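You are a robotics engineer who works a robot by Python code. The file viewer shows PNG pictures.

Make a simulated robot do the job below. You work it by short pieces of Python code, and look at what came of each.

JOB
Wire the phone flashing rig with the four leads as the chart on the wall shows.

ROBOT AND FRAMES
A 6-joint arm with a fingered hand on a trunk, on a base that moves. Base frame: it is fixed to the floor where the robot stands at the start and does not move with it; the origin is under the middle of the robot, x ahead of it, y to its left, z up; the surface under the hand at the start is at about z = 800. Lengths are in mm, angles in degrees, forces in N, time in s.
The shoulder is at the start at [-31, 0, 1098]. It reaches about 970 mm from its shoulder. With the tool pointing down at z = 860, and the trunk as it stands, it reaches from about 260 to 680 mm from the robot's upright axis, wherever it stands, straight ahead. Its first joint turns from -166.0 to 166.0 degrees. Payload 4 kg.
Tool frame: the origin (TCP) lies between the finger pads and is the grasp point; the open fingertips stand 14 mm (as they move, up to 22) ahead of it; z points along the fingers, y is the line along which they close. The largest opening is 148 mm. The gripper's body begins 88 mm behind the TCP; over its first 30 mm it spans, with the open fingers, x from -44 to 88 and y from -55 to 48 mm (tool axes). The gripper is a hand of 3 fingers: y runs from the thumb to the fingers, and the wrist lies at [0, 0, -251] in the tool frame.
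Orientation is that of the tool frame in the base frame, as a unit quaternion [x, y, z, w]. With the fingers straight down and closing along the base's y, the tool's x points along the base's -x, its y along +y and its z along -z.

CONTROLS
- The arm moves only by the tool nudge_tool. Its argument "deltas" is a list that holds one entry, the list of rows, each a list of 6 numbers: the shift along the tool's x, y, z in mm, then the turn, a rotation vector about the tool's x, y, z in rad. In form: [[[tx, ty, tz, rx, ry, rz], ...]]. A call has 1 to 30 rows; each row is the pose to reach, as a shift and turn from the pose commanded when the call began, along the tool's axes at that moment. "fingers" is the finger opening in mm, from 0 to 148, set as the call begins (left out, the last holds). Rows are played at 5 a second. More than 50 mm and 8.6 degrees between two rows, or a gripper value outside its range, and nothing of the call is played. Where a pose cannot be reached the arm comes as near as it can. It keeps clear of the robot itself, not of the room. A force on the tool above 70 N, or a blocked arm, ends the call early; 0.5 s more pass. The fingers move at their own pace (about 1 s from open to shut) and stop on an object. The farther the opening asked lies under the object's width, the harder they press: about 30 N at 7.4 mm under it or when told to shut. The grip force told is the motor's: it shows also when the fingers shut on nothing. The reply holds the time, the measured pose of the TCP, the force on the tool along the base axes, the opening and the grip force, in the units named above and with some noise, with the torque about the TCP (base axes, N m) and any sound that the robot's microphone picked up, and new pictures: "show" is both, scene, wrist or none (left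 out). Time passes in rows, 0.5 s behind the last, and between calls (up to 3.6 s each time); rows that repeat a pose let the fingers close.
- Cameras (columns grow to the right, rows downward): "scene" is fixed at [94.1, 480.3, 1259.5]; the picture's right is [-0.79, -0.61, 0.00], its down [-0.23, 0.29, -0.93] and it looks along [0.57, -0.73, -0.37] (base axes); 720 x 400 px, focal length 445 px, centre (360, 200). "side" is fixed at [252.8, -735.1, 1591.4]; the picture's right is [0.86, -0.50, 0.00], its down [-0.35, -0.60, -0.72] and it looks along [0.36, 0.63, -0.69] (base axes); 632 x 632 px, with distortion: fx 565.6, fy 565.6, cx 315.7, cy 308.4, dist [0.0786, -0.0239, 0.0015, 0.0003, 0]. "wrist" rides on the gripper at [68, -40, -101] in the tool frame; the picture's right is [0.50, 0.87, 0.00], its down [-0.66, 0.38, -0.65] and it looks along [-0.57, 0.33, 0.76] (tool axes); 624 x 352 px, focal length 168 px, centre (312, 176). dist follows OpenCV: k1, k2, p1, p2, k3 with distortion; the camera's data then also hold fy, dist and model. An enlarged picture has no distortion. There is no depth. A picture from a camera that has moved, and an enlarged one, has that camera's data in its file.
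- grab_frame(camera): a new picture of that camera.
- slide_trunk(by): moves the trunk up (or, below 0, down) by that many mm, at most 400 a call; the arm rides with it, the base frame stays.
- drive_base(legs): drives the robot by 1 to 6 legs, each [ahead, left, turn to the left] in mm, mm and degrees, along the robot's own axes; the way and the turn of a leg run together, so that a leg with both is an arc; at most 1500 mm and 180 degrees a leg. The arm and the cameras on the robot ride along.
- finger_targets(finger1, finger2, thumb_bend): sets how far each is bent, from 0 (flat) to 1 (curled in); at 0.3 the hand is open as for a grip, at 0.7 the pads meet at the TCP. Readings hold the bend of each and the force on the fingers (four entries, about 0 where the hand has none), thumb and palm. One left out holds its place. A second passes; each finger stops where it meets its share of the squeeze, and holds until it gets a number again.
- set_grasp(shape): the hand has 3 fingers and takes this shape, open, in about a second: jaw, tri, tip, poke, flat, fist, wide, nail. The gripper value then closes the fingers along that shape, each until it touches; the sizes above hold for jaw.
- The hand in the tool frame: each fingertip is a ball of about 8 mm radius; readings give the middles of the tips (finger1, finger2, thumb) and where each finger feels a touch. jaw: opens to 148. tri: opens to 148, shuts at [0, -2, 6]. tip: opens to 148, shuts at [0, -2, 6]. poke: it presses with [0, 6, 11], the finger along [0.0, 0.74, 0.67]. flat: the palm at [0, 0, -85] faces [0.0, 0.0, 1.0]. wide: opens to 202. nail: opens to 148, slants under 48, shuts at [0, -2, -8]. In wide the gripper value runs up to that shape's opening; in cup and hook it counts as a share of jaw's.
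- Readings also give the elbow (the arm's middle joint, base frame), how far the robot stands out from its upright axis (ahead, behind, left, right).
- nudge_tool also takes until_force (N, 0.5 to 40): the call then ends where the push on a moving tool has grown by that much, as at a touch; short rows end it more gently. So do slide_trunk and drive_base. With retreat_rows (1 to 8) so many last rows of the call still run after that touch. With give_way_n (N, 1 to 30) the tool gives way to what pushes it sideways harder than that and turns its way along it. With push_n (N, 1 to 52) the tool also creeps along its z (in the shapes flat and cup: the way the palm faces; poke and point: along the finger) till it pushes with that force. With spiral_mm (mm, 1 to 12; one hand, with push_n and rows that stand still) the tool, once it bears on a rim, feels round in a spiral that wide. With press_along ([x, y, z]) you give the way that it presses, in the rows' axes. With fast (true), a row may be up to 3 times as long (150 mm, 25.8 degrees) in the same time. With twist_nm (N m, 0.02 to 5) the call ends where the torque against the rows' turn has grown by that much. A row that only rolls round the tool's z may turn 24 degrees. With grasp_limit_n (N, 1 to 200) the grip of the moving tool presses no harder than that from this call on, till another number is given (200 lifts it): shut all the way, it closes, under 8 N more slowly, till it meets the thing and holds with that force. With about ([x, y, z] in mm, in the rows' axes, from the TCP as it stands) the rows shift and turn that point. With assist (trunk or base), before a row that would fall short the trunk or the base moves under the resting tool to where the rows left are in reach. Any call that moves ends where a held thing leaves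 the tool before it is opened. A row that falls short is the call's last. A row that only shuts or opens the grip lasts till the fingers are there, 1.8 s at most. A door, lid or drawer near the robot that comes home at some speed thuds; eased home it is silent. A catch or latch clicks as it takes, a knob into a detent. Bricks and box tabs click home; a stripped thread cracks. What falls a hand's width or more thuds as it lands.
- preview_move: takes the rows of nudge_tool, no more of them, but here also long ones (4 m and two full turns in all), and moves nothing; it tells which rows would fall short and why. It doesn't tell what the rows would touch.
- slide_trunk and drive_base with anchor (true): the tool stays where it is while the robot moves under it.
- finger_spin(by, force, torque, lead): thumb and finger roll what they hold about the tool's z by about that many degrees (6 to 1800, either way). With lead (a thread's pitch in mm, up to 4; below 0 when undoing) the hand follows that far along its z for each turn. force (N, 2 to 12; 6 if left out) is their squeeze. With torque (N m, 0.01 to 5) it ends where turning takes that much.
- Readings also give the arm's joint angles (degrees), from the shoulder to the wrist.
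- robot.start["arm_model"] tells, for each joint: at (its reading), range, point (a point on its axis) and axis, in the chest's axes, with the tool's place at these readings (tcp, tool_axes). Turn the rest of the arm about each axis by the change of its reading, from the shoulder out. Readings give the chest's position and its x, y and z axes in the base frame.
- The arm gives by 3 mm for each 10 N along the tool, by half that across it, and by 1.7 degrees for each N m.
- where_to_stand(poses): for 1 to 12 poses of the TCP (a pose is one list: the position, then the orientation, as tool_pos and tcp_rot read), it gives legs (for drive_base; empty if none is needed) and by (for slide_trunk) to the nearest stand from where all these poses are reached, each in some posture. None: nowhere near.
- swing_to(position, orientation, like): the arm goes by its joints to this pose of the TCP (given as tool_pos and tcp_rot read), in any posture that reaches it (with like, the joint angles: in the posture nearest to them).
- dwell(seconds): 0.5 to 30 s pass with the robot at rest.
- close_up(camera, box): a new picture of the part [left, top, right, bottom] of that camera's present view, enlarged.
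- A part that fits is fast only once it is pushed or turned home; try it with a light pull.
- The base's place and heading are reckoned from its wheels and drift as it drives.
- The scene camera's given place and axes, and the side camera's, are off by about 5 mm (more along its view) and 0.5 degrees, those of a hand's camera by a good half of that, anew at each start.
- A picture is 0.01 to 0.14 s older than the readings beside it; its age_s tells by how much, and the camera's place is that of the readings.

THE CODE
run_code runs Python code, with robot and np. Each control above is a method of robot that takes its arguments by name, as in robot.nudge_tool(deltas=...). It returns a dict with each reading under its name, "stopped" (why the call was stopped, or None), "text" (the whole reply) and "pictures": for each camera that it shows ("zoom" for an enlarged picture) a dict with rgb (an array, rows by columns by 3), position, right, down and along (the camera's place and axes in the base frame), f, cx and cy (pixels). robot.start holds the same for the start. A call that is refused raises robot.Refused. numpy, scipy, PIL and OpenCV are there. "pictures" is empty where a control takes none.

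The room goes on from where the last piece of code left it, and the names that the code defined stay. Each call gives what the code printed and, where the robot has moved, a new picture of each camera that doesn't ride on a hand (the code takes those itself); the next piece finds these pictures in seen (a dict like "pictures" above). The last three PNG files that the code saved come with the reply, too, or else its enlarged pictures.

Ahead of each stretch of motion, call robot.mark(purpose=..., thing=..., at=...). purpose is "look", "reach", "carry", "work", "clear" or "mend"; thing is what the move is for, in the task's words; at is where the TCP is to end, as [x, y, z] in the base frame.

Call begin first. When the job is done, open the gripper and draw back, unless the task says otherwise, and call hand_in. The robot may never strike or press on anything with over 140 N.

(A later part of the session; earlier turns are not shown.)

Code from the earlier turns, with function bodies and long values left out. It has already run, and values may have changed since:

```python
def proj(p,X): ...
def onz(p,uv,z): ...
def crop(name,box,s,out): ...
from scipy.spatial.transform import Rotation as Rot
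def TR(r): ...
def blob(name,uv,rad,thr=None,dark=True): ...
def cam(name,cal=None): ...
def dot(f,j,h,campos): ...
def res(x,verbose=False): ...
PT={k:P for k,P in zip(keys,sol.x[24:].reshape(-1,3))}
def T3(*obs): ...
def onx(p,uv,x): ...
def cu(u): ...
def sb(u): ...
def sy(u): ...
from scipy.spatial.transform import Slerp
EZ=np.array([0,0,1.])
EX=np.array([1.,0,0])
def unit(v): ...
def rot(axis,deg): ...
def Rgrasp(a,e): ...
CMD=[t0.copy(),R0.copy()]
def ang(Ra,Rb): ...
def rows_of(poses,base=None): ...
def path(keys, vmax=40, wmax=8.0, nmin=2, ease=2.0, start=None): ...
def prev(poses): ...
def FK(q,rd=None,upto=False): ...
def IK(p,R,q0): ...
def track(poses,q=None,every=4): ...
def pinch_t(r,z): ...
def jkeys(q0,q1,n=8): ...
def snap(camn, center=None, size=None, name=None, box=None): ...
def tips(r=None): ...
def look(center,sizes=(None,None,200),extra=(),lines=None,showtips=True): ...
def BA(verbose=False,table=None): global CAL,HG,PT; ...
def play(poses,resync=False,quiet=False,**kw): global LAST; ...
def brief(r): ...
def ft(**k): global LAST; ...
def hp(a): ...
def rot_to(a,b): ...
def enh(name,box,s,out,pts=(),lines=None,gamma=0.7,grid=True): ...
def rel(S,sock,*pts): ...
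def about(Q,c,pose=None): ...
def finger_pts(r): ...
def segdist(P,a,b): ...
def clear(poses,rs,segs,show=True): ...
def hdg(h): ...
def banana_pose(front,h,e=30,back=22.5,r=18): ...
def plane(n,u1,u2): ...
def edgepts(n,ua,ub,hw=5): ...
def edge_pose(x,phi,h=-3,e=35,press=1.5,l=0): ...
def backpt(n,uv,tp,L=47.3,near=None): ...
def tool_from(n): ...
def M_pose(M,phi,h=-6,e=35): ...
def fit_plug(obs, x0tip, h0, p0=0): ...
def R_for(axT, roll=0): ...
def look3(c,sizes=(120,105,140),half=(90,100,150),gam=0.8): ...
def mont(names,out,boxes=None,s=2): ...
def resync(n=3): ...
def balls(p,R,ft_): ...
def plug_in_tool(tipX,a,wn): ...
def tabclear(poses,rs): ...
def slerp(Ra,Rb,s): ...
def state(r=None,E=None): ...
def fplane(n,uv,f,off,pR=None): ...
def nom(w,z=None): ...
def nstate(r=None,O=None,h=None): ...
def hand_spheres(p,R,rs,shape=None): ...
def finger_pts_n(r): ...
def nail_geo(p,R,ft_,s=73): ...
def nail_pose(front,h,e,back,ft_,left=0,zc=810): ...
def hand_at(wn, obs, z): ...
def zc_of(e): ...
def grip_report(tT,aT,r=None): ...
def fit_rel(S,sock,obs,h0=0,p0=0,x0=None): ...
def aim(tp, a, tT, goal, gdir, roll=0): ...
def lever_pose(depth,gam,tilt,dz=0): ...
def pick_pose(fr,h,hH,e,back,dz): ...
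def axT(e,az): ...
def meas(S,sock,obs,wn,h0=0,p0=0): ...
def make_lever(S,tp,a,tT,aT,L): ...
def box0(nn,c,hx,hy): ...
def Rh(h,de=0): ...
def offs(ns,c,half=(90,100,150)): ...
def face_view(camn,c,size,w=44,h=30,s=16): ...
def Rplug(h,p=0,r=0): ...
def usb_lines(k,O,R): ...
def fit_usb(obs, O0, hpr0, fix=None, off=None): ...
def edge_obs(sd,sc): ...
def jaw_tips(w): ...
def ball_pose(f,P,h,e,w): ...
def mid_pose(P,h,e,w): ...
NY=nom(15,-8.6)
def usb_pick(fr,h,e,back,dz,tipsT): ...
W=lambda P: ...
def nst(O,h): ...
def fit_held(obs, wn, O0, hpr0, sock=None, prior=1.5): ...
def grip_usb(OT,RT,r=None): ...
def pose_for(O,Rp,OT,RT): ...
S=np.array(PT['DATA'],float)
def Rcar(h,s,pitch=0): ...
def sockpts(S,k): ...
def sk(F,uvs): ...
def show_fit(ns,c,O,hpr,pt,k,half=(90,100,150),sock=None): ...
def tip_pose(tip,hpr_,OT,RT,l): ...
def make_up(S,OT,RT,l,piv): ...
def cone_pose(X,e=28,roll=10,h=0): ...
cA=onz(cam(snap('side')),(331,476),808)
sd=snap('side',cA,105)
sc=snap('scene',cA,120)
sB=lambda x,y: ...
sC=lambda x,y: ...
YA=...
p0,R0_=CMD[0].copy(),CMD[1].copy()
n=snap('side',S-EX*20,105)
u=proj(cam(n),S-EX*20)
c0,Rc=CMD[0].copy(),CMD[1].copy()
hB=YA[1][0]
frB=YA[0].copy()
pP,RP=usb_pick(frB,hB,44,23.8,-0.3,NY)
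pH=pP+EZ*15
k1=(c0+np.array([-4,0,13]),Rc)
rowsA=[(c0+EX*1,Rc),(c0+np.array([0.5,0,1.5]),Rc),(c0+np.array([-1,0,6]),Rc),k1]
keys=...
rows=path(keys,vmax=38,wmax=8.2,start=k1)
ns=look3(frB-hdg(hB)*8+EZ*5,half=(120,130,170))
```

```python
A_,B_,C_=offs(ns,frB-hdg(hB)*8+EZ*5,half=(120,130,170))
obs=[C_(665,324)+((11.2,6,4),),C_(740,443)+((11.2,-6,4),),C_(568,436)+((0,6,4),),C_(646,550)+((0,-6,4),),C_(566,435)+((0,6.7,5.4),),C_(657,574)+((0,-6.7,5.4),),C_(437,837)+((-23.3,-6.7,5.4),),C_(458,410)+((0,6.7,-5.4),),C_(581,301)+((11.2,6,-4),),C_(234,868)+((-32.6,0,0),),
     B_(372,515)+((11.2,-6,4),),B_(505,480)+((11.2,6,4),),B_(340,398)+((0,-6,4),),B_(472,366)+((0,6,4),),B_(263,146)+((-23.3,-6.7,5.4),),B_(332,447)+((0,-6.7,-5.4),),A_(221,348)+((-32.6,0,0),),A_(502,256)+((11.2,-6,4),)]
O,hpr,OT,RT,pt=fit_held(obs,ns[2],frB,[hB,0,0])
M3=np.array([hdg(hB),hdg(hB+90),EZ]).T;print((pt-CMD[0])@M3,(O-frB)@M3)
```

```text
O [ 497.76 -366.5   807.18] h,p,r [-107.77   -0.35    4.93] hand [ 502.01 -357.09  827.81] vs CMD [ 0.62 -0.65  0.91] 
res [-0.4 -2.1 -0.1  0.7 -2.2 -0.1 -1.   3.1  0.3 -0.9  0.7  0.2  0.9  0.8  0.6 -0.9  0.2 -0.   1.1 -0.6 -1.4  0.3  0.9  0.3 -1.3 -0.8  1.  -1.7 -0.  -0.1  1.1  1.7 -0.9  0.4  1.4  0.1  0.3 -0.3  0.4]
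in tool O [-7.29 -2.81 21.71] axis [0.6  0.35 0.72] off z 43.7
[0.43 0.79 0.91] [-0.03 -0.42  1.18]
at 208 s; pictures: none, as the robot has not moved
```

```python
CMD[0]=pt.copy();frB=np.r_[O[:2],806.0];hB=hpr[0]
pP,RP=usb_pick(frB,hB,44,23.3,-0.4,NY)
c0=CMD[0].copy();d=pP-c0
rows=[(c0+np.r_[d[:2]*min(1,s*2),d[2]*s],RP) for s in (0.3,0.6,0.82,0.94,1)]
r=play(rows,until_force=10)
nst(frB,hB)
if not r['stopped'] and r['touch'][1] is not None or r['touch'][2] is not None:
    r=play([(pP,RP)]*4,fingers=9,grasp_limit_n=8)
    nst(frB,hB)
ns=look3(frB-hdg(hB)*8+EZ*3,half=(120,130,170))
```

```text
t 210.2 stopped stopped in row 5: the force on the tool changed by as much as was asked; the commanded pose now lies on the row's line, as far along as the tool got pos [ 500.  -354.5  813.3] err [-0.88  2.28  0.  ] angerr 0.18 F [-1.8, -0.7, 5.5] T [0.06, -0.13, -0.03] w 23.2 ff 0.1 [0.1, 1.1, 0.1, 0.1, 3.1, 0.0] bend [0.69, 0.69, 0.57] tips [[17.8, 10.1, -8.0], [-17.2, 8.9, -7.8], [-0.8, -20.0, -6.8]] q [-5.2, 48.4, 0.0, 93.0, 131.0, -62.7, 29.4]
  extra {'touch': [None, [-41.4, 17.3, -8.7], [-4.7, -45.0, -7.8]]}
0 ball [-0.5, 0.2, 35.9] corner [-0.6, 5.2, 23.6] touch None touch-ball None
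1 ball [-24.6, -18.6, 10.6] corner [-18.4, -8.4, 4.8] touch [-35.4, -35.7, -0.4] touch-ball [-10.8 -17.1 -11. ]
2 ball [-24.0, 19.2, 9.7] corner [-17.9, 9.0, 3.9] touch [-34.3, 36.6, -0.6] touch-ball [-10.3  17.4 -10.3]
t 211.5 stopped None pos [ 500.8 -355.6  812.3] err [-0.08  1.18  0.5 ] angerr 0.29 F [0.8, -1.1, 3.1] T [0.06, -0.13, -0.04] w 13.6 ff 8.3 [0.1, 6.5, 0.0, 0.0, 9.5, 0.0] bend [0.76, 0.72, 0.59] tips [[6.8, 3.8, -12.4], [-12.3, 10.6, -9.0], [0.1, -15.1, -8.6]] q [-5.2, 48.7, 0.0, 92.8, 130.9, -62.9, 29.6]
  extra {'mean force': [0.77, -0.17, 2.8], 'touch': [None, [-8.8, 2.7, -2.9], [-3.8, -10.5, -4.1]]}
0 ball [-12.4, 0.1, 28.3] corner [-12.5, 5.1, 16.0] touch None touch-ball None
1 ball [-21.9, -17.6, 13.6] corner [-15.7, -7.4, 7.8] touch [-16.7, -6.7, 9.1] touch-ball [ 5.2 10.9 -4.5]
2 ball [-23.1, 15.4, 11.8] corner [-16.9, 5.2, 6.0] touch [-19.1, 7.2, 8.3] touch-ball [ 4.  -8.2 -3.5]
['scene312', 'side313', 'wrist314'] [ 500.04 -356.27  811.39]
at 212 s; pictures: scene, side, a.png, b.png, c.png
```

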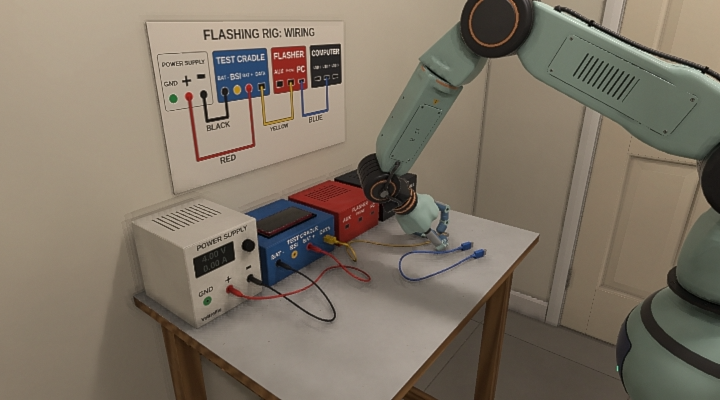

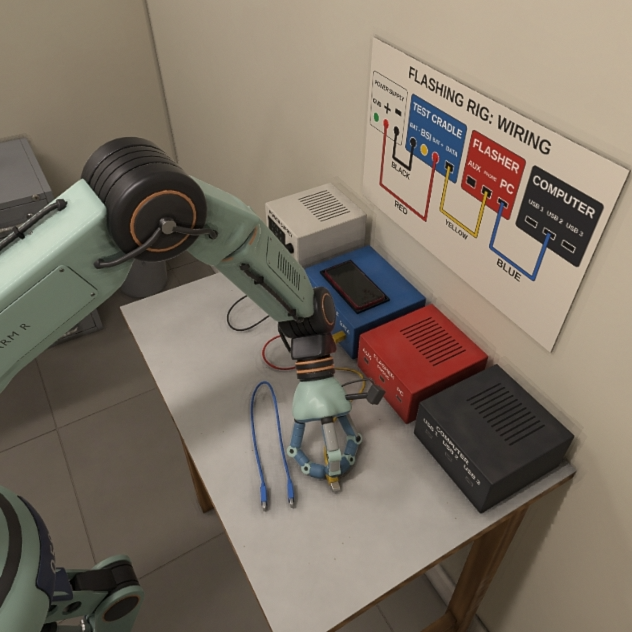

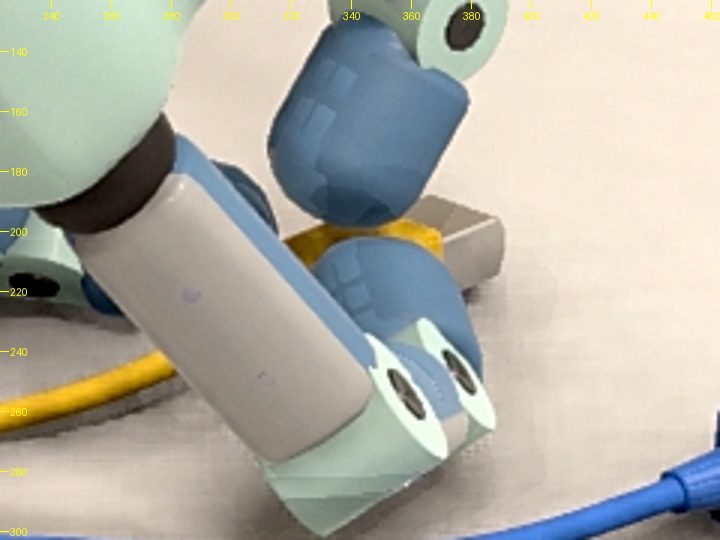

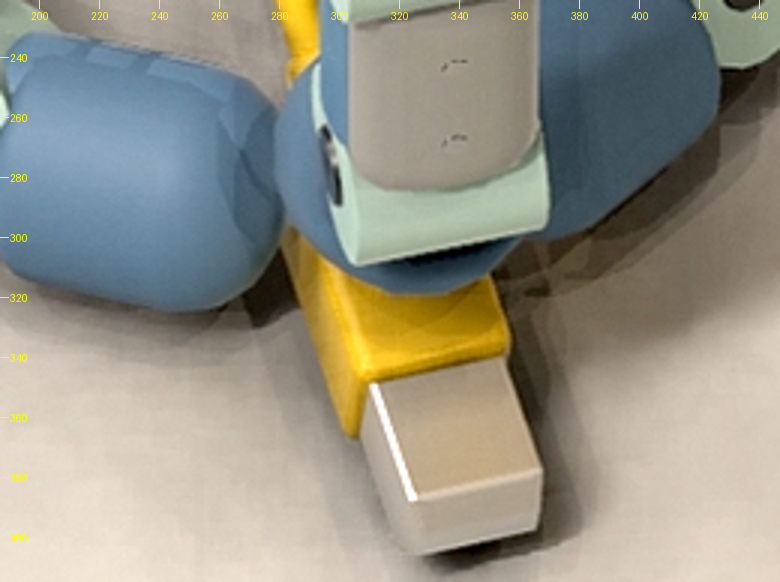

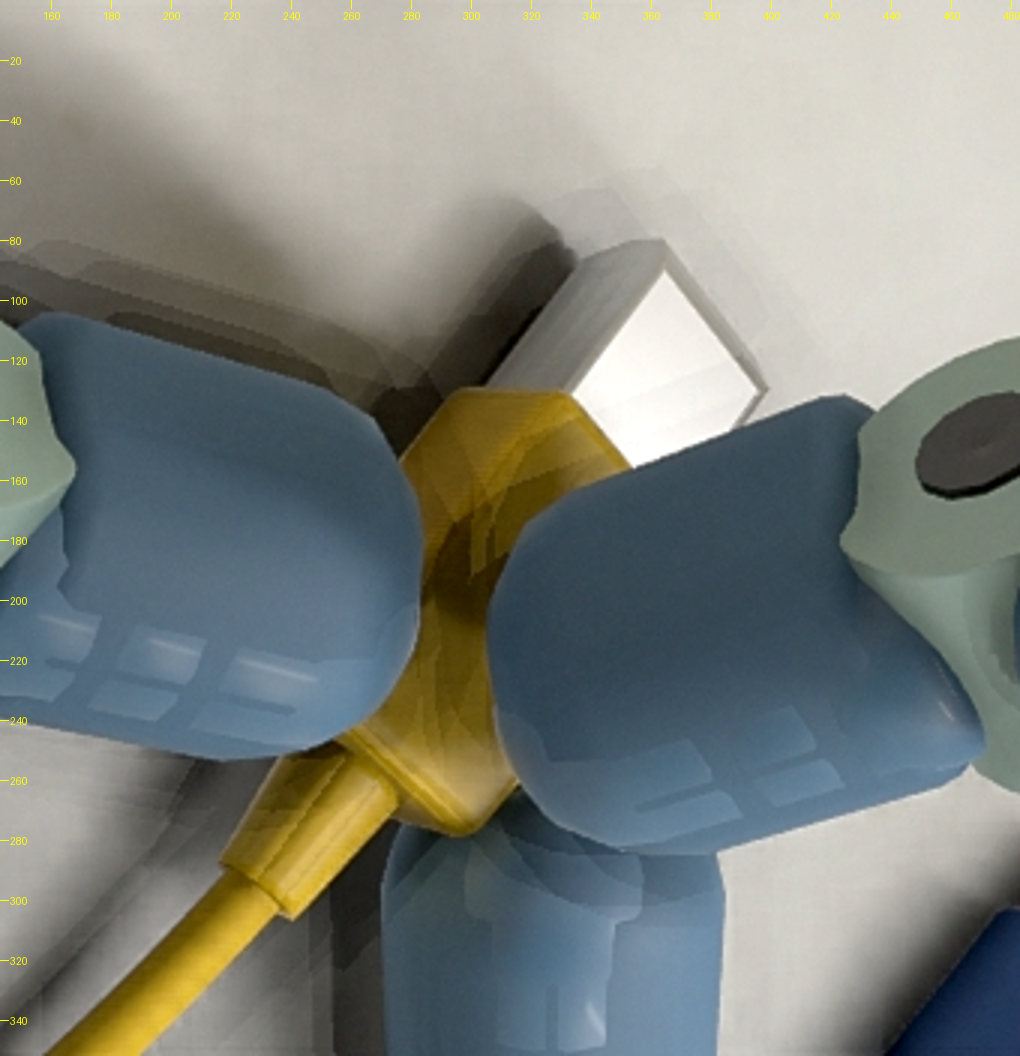

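```python
c0,Rc=CMD[0].copy(),CMD[1].copy()
RT=Rc.T@Rplug(hB,0,2);OT=Rc.T@(frB+EZ*0.8-(c0+EZ*1.2));print(OT)
S=np.array(PT['PHONE'],float);SP=sockpts(S,'y')
lift=[(c0+EZ*d,Rc) for d in (4,10,18)]
pG,RG=tip_pose(S+np.array([-11,0,1]),(0,1.5,0),OT,RT,13)
Rc_=lambda h:Rplug(h,0,0)@RT.T
keys=[(c0+np.array([2,10,46]),Rc_(-95)),(np.array([532,-305,882.]),Rc_(-55)),(np.array([585,-268,868.]),Rc_(-8)),(pG,RG)]
rows=path(keys,vmax=30,wmax=7.8,start=lift[-1])
print(len(rows));track(rows,every=3)
robot.mark(purpose='carry',thing='yellow lead plug to flasher PHONE',at=pG.tolist())
r=play(lift+rows)
ns=look3(S-EX*16)
```

```text
[ 2.28  1.32 11.65]
17
0 [ 500.96 -355.45  834.61] [ -5.39  45.48   0.    94.99 130.18 -62.94  27.65] 0.0
3 [ 506.72 -337.71  866.93] [ -8.88  37.22   0.   107.01 117.16 -55.35  24.12] 0.0
6 [ 524.49 -313.16  880.74] [-10.93  31.62   0.   117.21  97.49 -46.38  25.83] 0.0
9 [ 543.86 -292.7   880.72] [ -9.02  28.71   0.   125.    69.15 -38.42  33.44] 0.0
12 [ 567.64 -275.16  873.56] [ -3.12  28.63   0.   128.06  32.07 -33.4   46.02] 0.0
15 [ 618.34 -262.45  852.43] [  2.72  34.63   0.   120.56  -0.41 -31.38  58.02] 0.0
16 [ 624.73 -261.63  849.31] [  3.04  35.55   0.   119.32  -2.51 -31.27  58.87] 0.0
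t 215.9 stopped None pos [ 625.3 -260.5  847. ] err [ 0.57  1.13 -2.31] angerr 0.60 F [-0.5, -0.1, -0.2] T [0.01, -0.01, -0.01] w 13.6 ff 4.0 [0.1, 4.4, 0.0, 0.0, 4.4, 0.0] bend [0.74, 0.71, 0.59] tips [[8.7, 4.8, -10.9], [-13.3, 8.0, -8.0], [0.1, -16.8, -7.8]] q [2.6, 35.6, 0.0, 119.1, -1.1, -30.5, 57.8]
  extra {'touch': [None, [-11.6, 1.6, -2.5], [-4.9, -10.8, -3.0]]}
['scene315', 'side316', 'wrist317'] [ 625.67 -262.81  847.64]
at 216 s; pictures: scene, side, a.png, b.png, c.png
```

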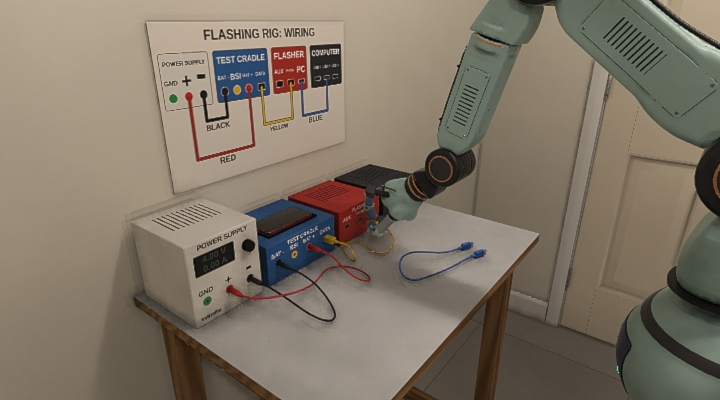

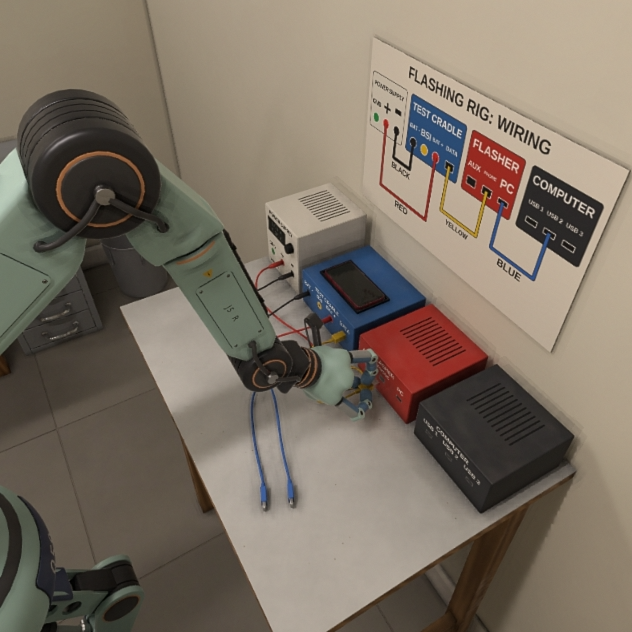

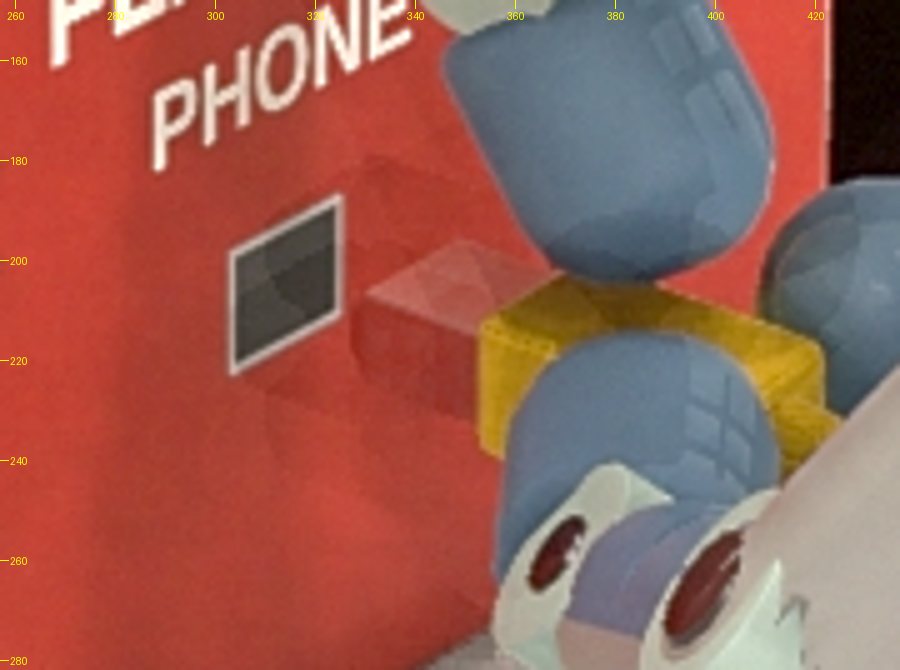

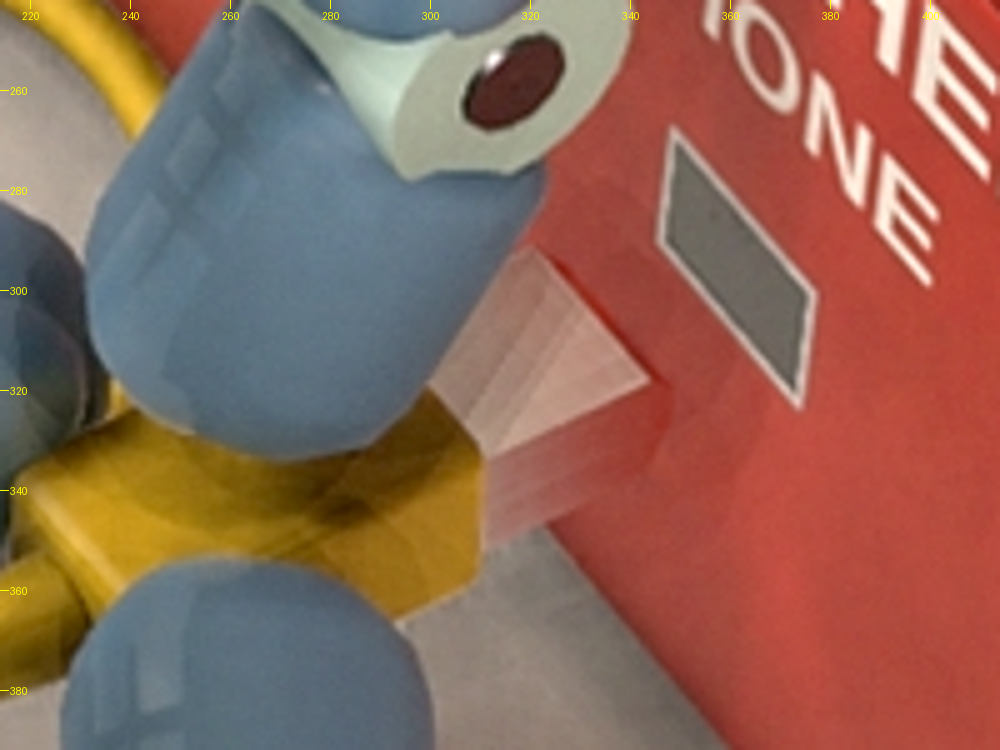

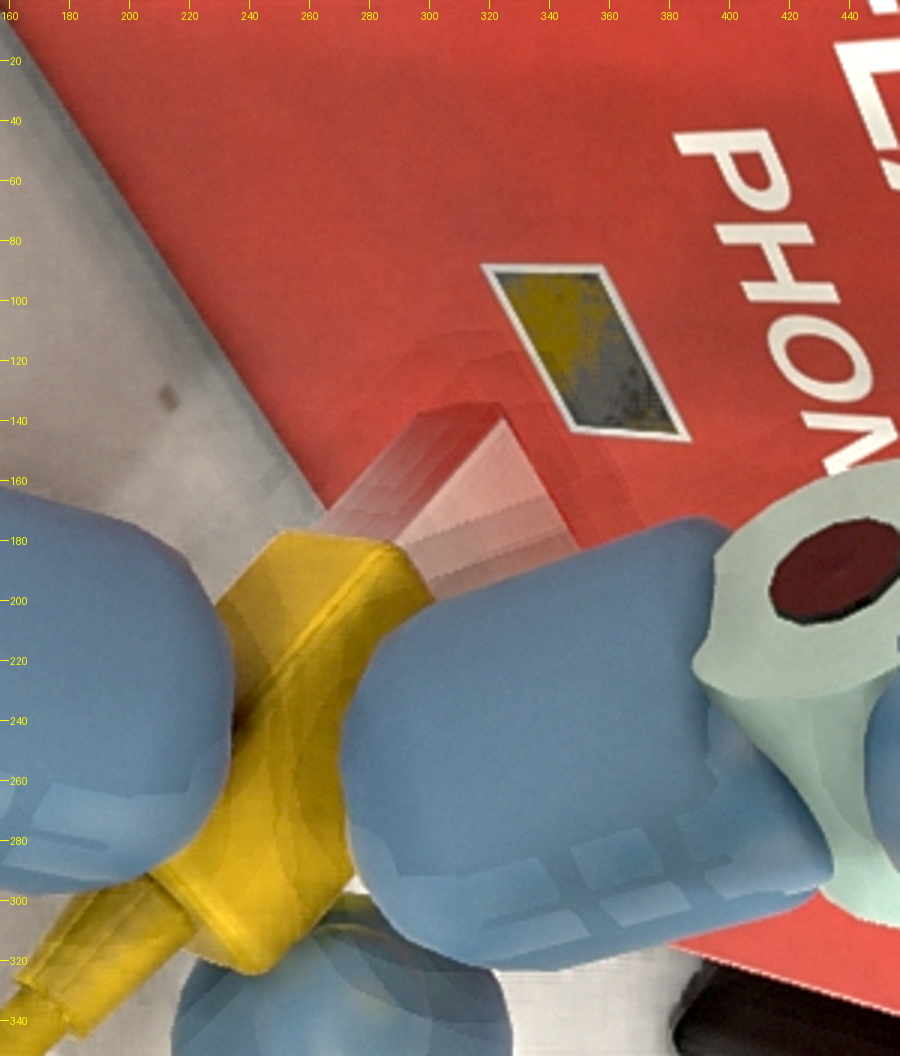

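```python
A_,B_,C_=offs(ns,S-EX*16)
sock=sk(A_,[(229,251),(343,193),(343,316),(231,378)])+sk(B_,[(672,124),(817,293),(801,411),(656,243)])+sk(C_,[(604,264),(693,443),(570,433),(480,263)])
obs=[A_(364,294)+((11.2,6,4),),A_(462,240)+((11.2,-6,4),),A_(479,320)+((0,6.7,5.4),),A_(481,449)+((0,6.7,-5.4),),A_(826,345)+((-23.3,-6.7,5.4),),
     B_(532,244)+((11.2,6,4),),B_(652,381)+((11.2,-6,4),),B_(486,457)+((0,-6,4),),B_(483,548)+((0,-6,-4),),B_(476,580)+((0,-6.7,-5.4),),
     C_(502,416)+((11.2,6,4),),C_(580,548)+((11.2,-6,4),),C_(417,413)+((11.2,6,-4),),C_(395,541)+((0,6,4),),C_(390,541)+((0,6.7,5.4),),C_(284,530)+((0,6.7,-5.4),),C_(256,978)+((-23.3,-6.7,5.4),),C_(48,1010)+((-32.6,0,0),)]
O,hpr,OT,RT,pt=fit_held(obs,ns[2],S-EX*22,[0,0,0],sock)
print('tip rel',O+Rplug(*hpr)[:,0]*13-S);grip_usb(OT,RT)
show_fit(ns,S-EX*16,O,hpr,pt,'y')
```

```text
O [ 636.76 -262.89  842.7 ] h,p,r [-0.79  1.58 -2.38] hand [ 624.73 -262.18  849.5 ] vs CMD [ 0.   -0.54  0.19] 
res [-0.1  0.1 -0.5 -0.4 -0.8  0.6 -1.3  0.   0.5  0.1 -0.8 -0.7 -0.6 -0.1 -1.   1.  -1.1  1.4  1.6 -0.1 -0.6  0.   1.2  3.1 -0.8 -0.5 -1.8  0.6  1.4 -0.9  0.1 -1.7  2.2  0.7  0.  -0.7 -1.1 -0.4  0.1
  0.3  0.7  0.2 -0.9 -0.4  0.  -0.3  0.1]
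in tool O [ 2.45  1.96 13.48] axis [0.6  0.36 0.72] off z 44.1
tip rel [-9.33 -1.22  0.34]
0 ball [-11.5   0.3  24.4] joint [-2.8  0.3 41.5] c1 [-11.5  -4.6  12. ] c2 [-11.7   5.4  12.1] touch None
1 ball [-24.1 -15.8   6.8] joint [-34.3 -31.8   4. ] c1 [-18.1  -5.5   1.1] c2 [-12.  -10.4   7.3] touch [-20.   -7.    2.2]
2 ball [-25.   17.    6.3] joint [-35.6  32.8   3.7] c1 [-12.7  11.9   6.7] c2 [-18.7   6.9   0.4] touch [-20.8   7.1   2.3]
at 216 s; pictures: a.png, b.png, c.png
```

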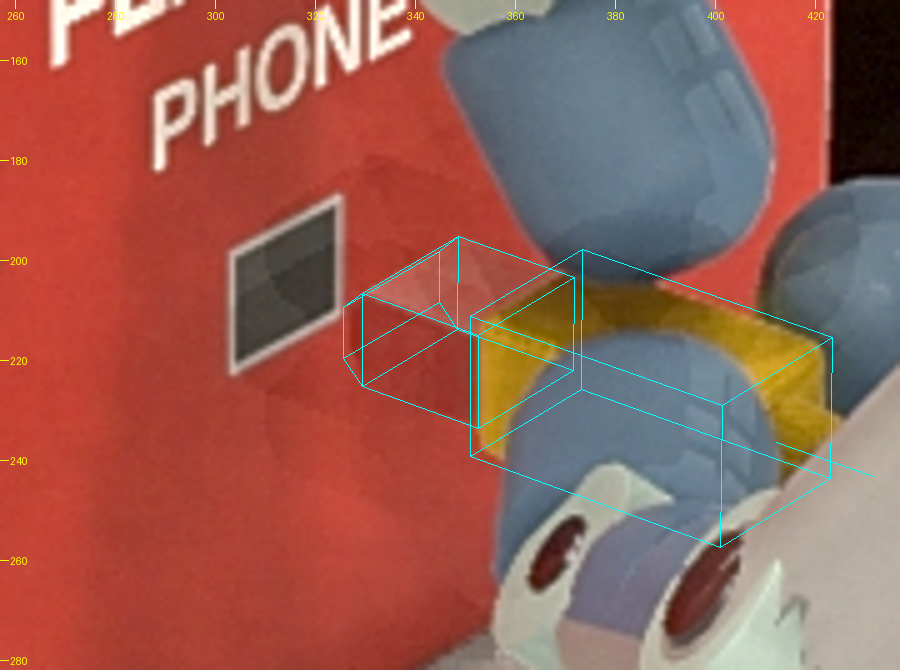

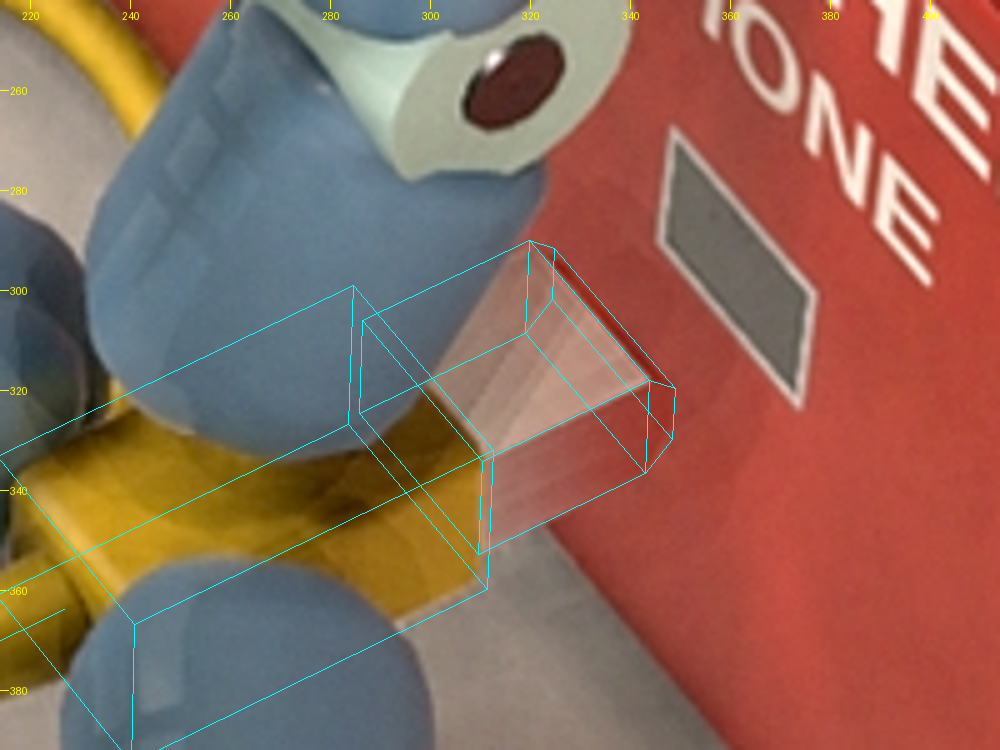

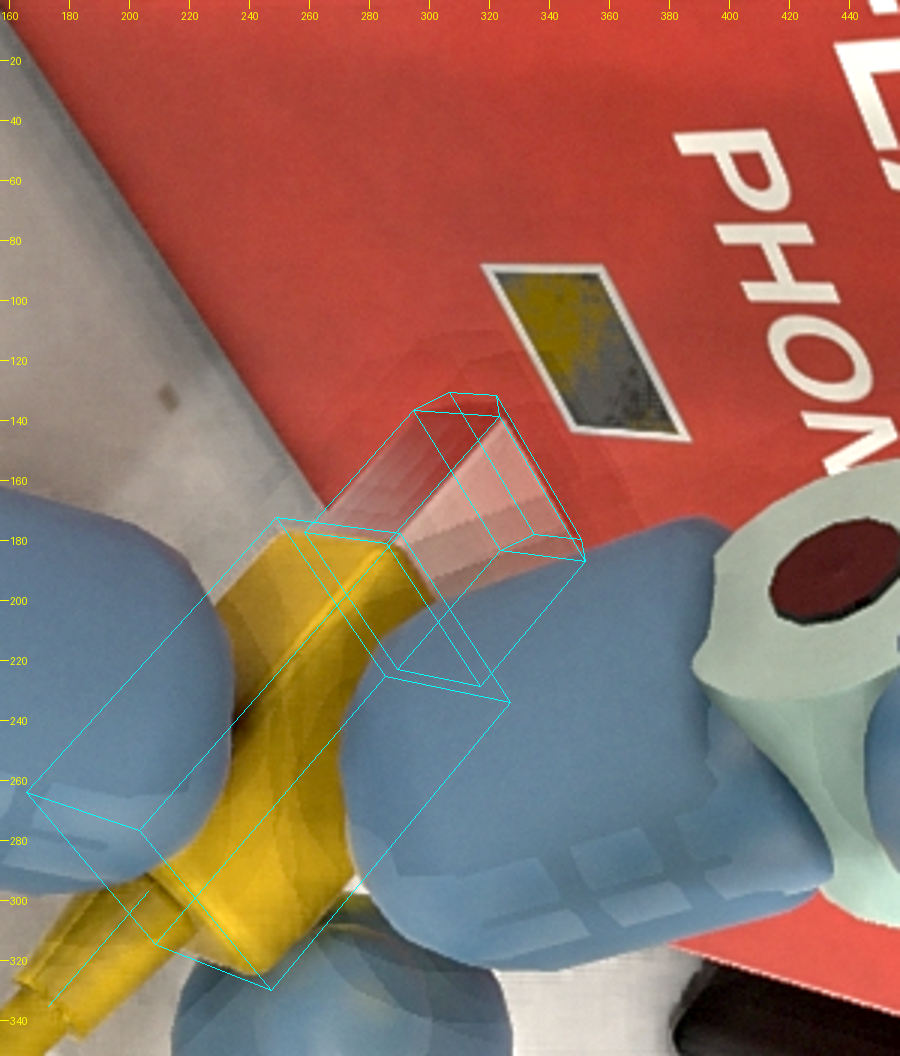

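```python
CMD[0]=pt.copy()
up=make_up(S,OT,RT,13,(-20,0,2))
seq=[dict(depth=-6.5,r=-.8,p=1.2,dy=-.1),dict(depth=-3.5,p=1,dy=.1),dict(depth=-1.5,p=1,dy=.1),dict(depth=0,p=1),dict(depth=1.5,p=1),dict(depth=3,p=.7,tilt=1),dict(depth=4.5,p=.3,tilt=2.8),dict(depth=6,tilt=4.5),dict(depth=7.5,tilt=6),dict(depth=9,tilt=7.5),dict(depth=10,tilt=8.5)]
rows=[up(**s) for s in seq]
print(CMD[0]);clear(rows,[10,15,15],[])
robot.mark(purpose='work',thing='yellow lead plug into flasher PHONE',at=rows[-1][0].tolist())
r=play(rows,until_force=6.5,grasp_limit_n=12)
ns=look3(S-EX*12)
```

```text
[ 624.73 -262.18  849.5 ]
[ 627.6  -261.6   849.34] [11.25 35.32]
[ 630.62 -261.5   849.43] [ 8.11 35.5 ]
[ 632.62 -261.5   849.43] [ 6.11 35.5 ]
[ 634.12 -261.6   849.43] [ 4.61 35.5 ]
[ 635.62 -261.6   849.43] [ 3.11 35.5 ]
[ 637.06 -261.6   849.7 ] [ 2.07 35.5 ]
[ 638.44 -261.6   850.13] [ 1.49 35.38]
[ 639.81 -261.6   850.49] [ 0.93 35.2 ]
[ 641.16 -261.6   850.69] [ 0.46 34.82]
[ 642.5  -261.6   850.89] [-0.   34.44]
[ 643.39 -261.6   851.02] [-0.3  34.19]
t 218.6 stopped None pos [ 642.3 -260.2  850.4] err [-1.09  1.4  -0.62] angerr 0.35 F [-2.3, -0.5, -0.5] T [-0.01, 0.01, -0.04] w 12.7 ff 11.5 [0.1, 11.3, 0.0, 0.0, 10.8, 0.0] bend [0.78, 0.71, 0.59] tips [[3.9, 2.2, -14.9], [-12.5, 8.2, -7.7], [0.7, -15.0, -8.1]] q [4.0, 38.8, 0.0, 118.4, -7.0, -40.2, 63.1]
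  extra {'touch': [None, [-11.1, 2.5, -1.8], [-3.2, -9.6, -2.5]]}
['scene318', 'side319', 'wrist320'] [ 642.55 -261.38  849.3 ]
at 219 s; pictures: scene, side, a.png, b.png, c.png
```

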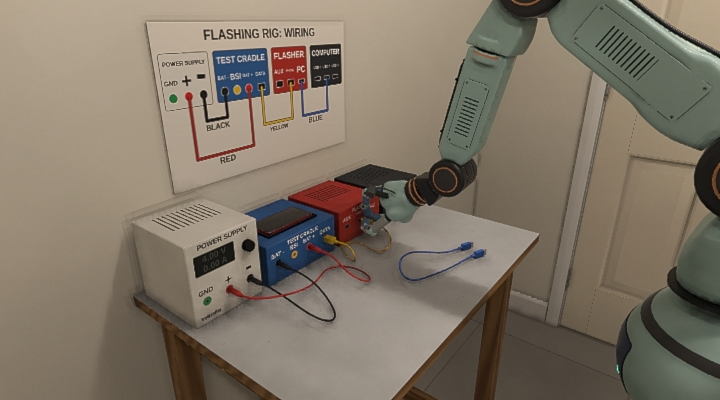

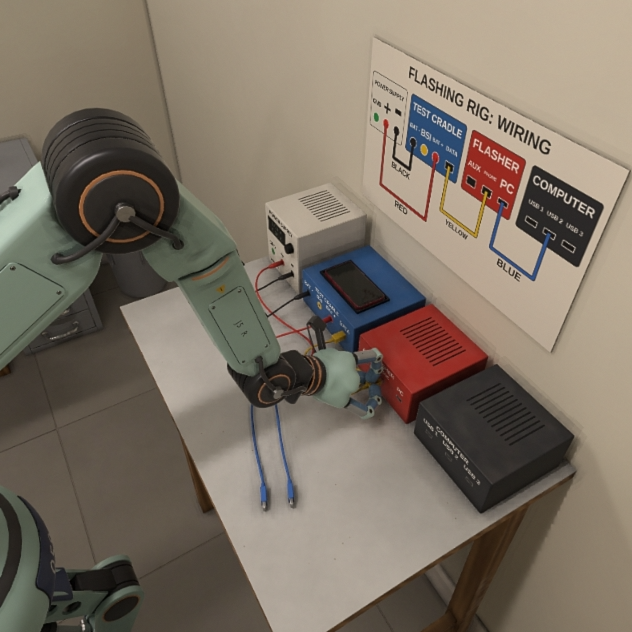

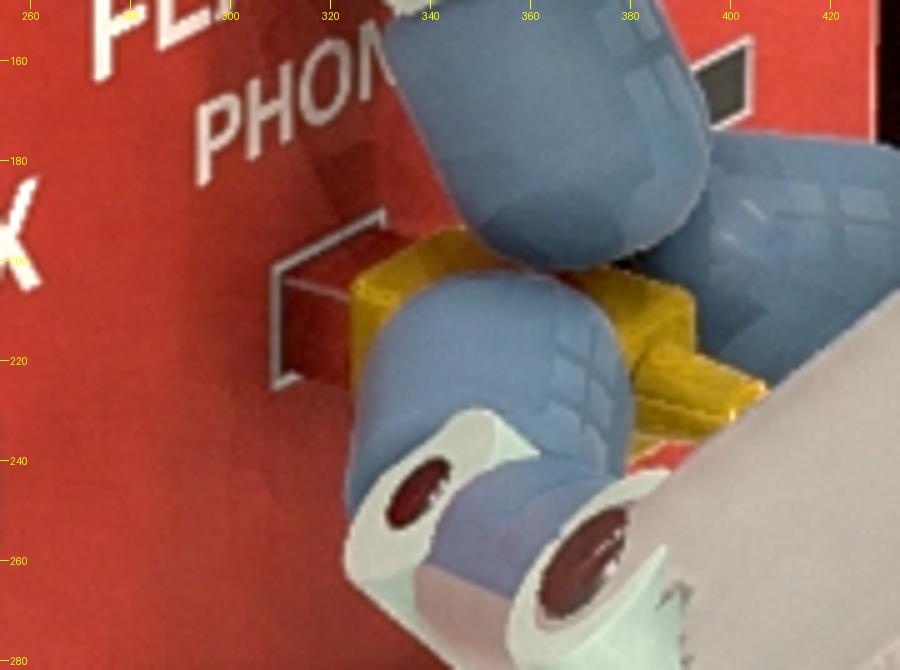

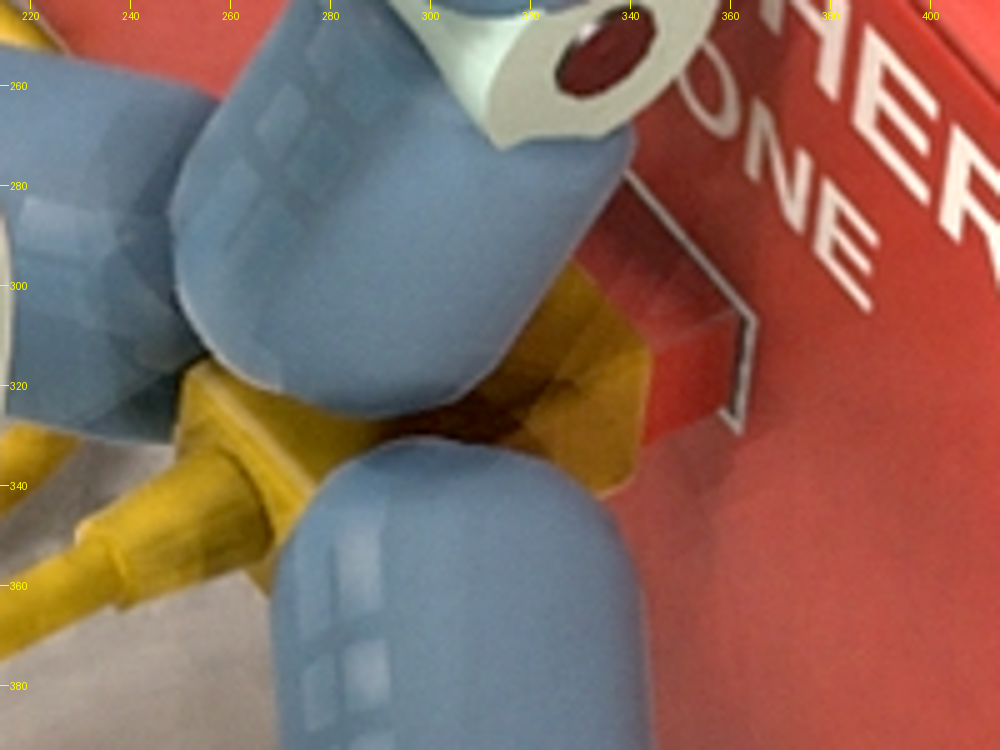

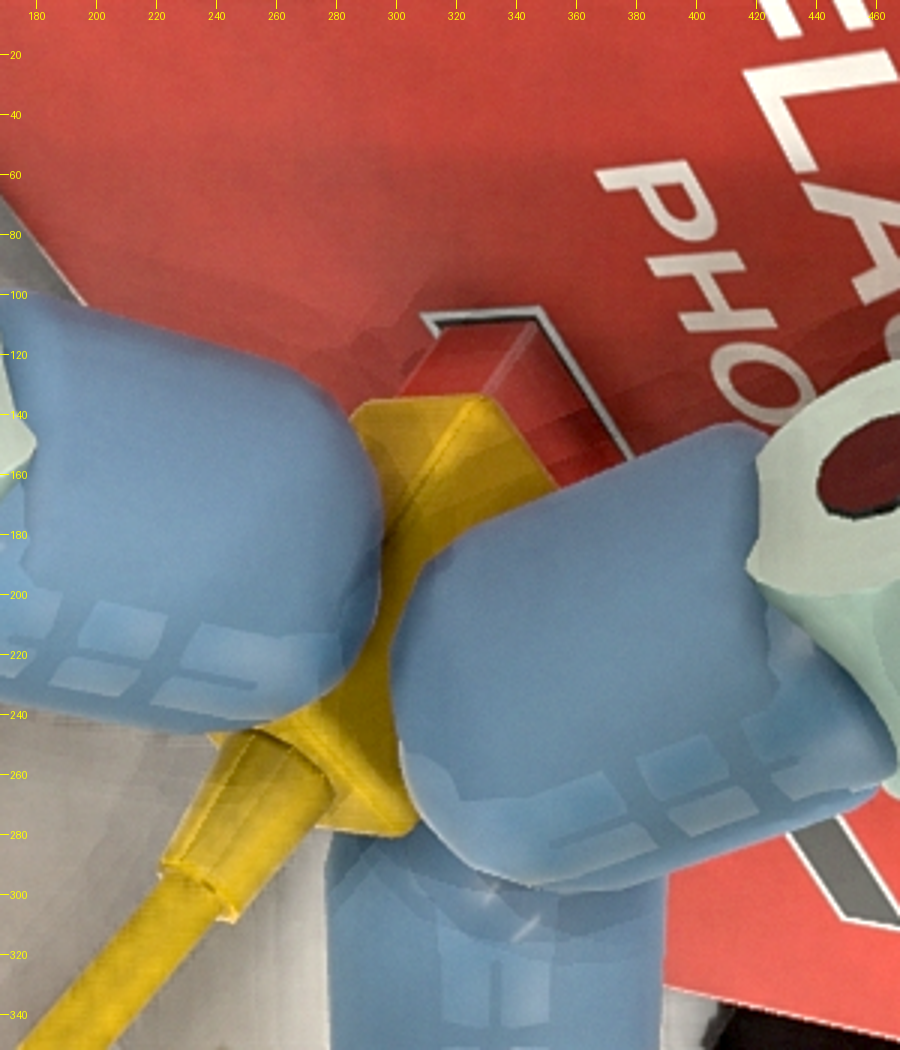

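```python
seq=[(11.3,9.7),(12.8,11),(14.3,12.3),(15.8,13.5),(17.3,14),(18.8,14.5),(20,14.5),(20,14.5)]
rows=[up(d,t,dz=-0.3) for d,t in seq]
clear([up(min(d-3,15),t) for d,t in seq],[5,15,15],[])
r=play(rows,until_force=12,grasp_limit_n=16)
ns=look3(S-EX*12)
```

```text
[ 641.56 -261.6   851.17] [ 5.07 33.88]
[ 642.91 -261.6   851.33] [ 4.4  33.55]
[ 644.26 -261.6   851.49] [ 3.74 33.22]
[ 645.62 -261.6   851.63] [ 3.02 32.92]
[ 647.06 -261.6   851.69] [ 1.85 32.8 ]
[ 647.69 -261.6   851.74] [ 1.48 32.67]
[ 647.69 -261.6   851.74] [ 1.48 32.67]
[ 647.69 -261.6   851.74] [ 1.48 32.67]
t 220.7 stopped None pos [ 651.1 -260.4  848.7] err [-1.59  1.2  -2.74] angerr 0.55 F [-6.4, -0.4, 0.4] T [-0.01, 0.03, 0.0] w 12.4 ff 13.5 [0.0, 11.9, 0.0, 0.0, 11.9, 0.1] bend [0.78, 0.72, 0.59] tips [[2.8, 1.9, -14.8], [-11.5, 8.3, -9.4], [0.7, -15.0, -8.1]] q [4.0, 41.7, 0.0, 118.4, -6.1, -49.0, 62.3]
  extra {'touch': [None, [-10.6, 2.1, -2.2], [-4.1, -9.6, -1.8]]}
['scene321', 'side322', 'wrist323'] [ 649.8  -262.6   849.87]
at 221 s; pictures: scene, side, a.png, b.png, c.png
```

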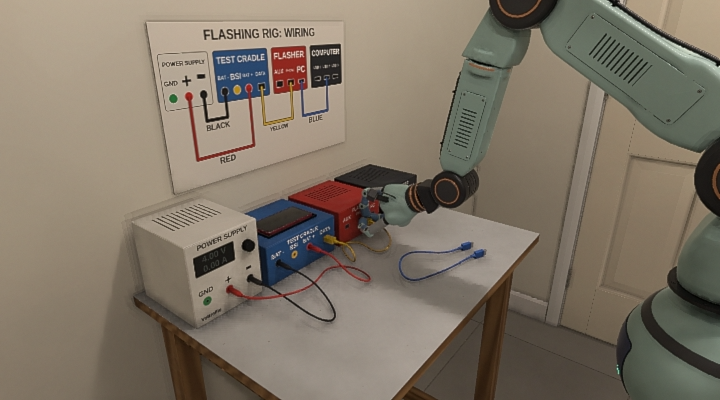

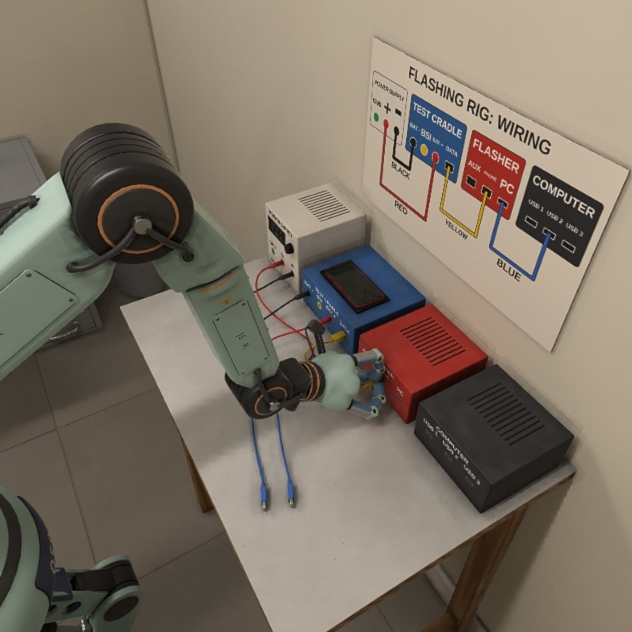

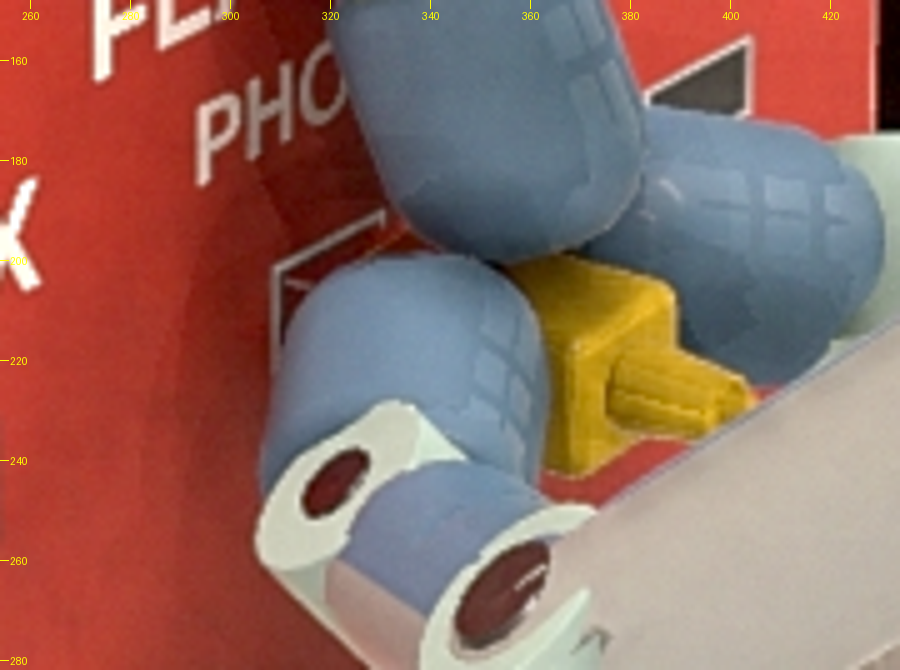

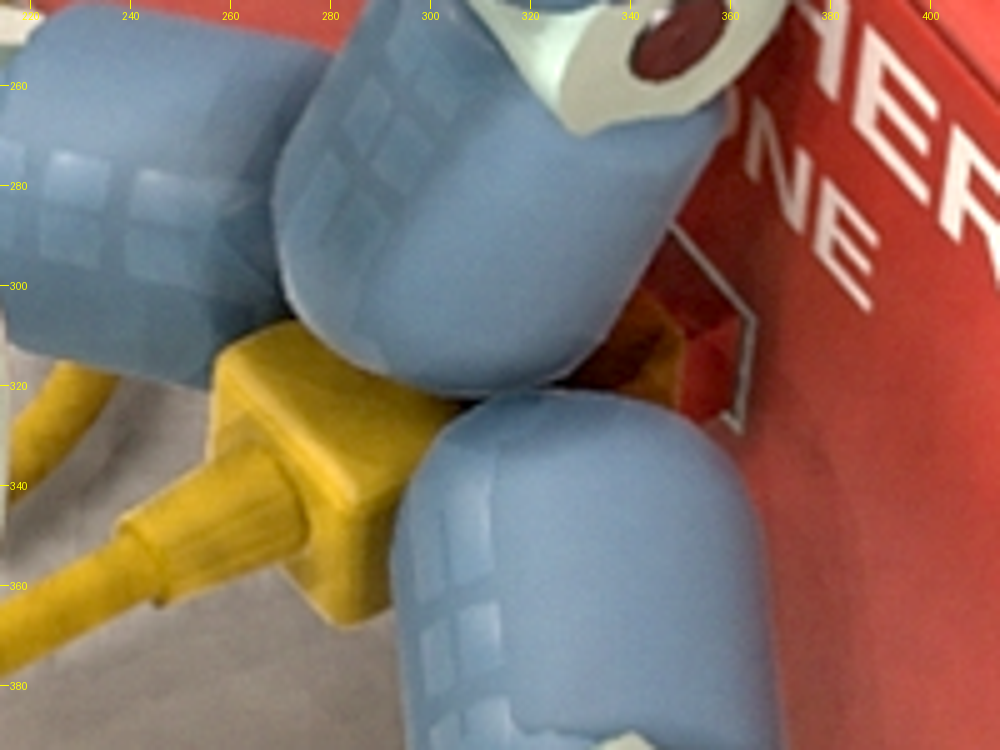

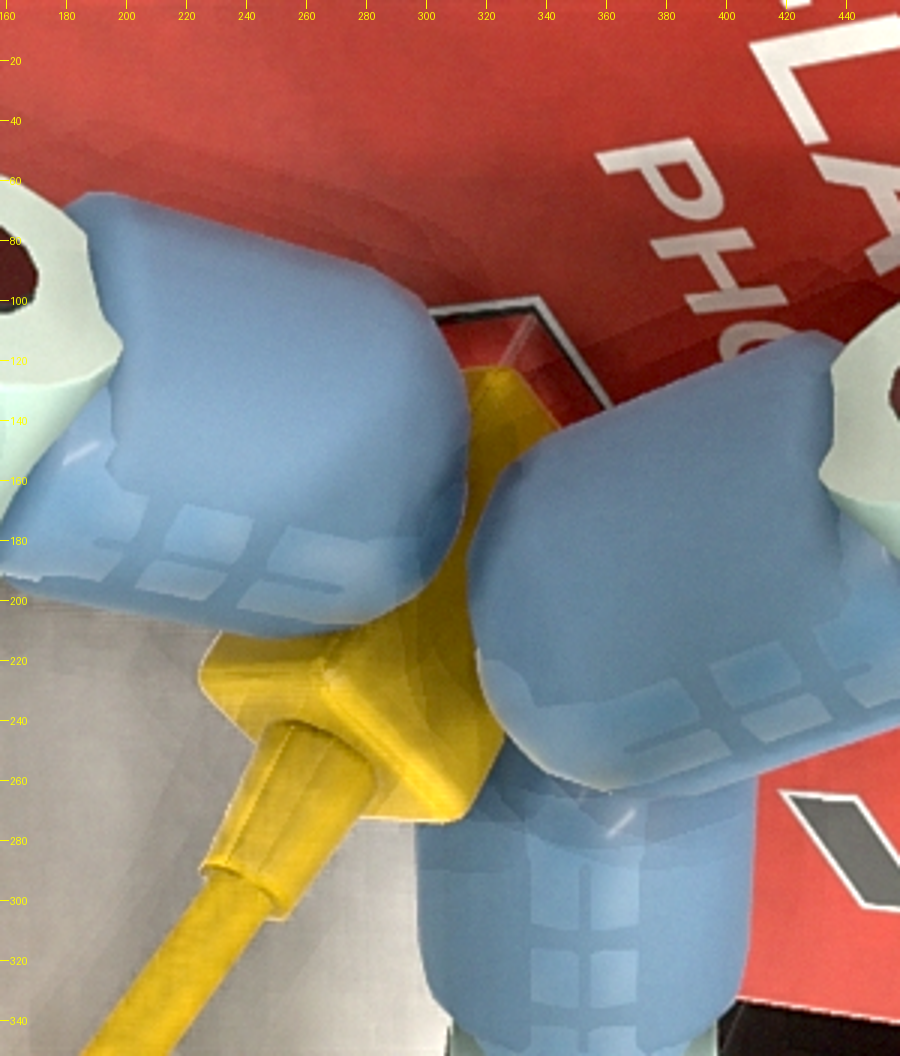

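```python
c0,Rc=CMD[0].copy(),CMD[1].copy()
Xc=np.array([S[0]-4.5-23.6-4.5,S[1],S[2]-0.2])
pc,Rcn=cone_pose(Xc,28,0);print(pc)
R1=Slerp([0,1],Rot.from_matrix([Rc,Rcn]))([0.3,0.7]).as_matrix()
rows=[(c0-EX*3,Rc),(c0-EX*5,Rc),(c0-EX*12-EZ*0.5,Rc),(pc+np.array([7,0,6.5]),R1[0]),(pc+np.array([1.5,0,3.5]),R1[1]),(pc+EZ*0.5,Rcn),(pc,Rcn)]
robot.mark(purpose='mend',thing='regrip the yellow plug behind its body',at=pc.tolist())
r=play(rows,fingers=18)
ns=look3(S-EX*28)
```

```text
[ 625.61 -261.85  842.99]
t 222.5 stopped None pos [ 625.6 -260.4  841.3] err [-0.01  1.45 -1.69] angerr 0.73 F [0.3, 0.3, -0.3] T [-0.02, 0.03, 0.0] w 17.6 ff 0.1 [0.0, 0.0, 0.1, 0.0, 0.0, 0.1] bend [0.71, 0.71, 0.58] tips [[14.8, 7.9, -9.1], [-14.0, 9.2, -8.0], [-0.3, -17.0, -8.1]] q [3.8, 42.7, 0.0, 122.9, -4.4, -55.7, 61.2]
['scene324', 'side325', 'wrist326'] [ 626.15 -262.12  840.03]
at 223 s; pictures: scene, side, a.png, b.png, c.png
```

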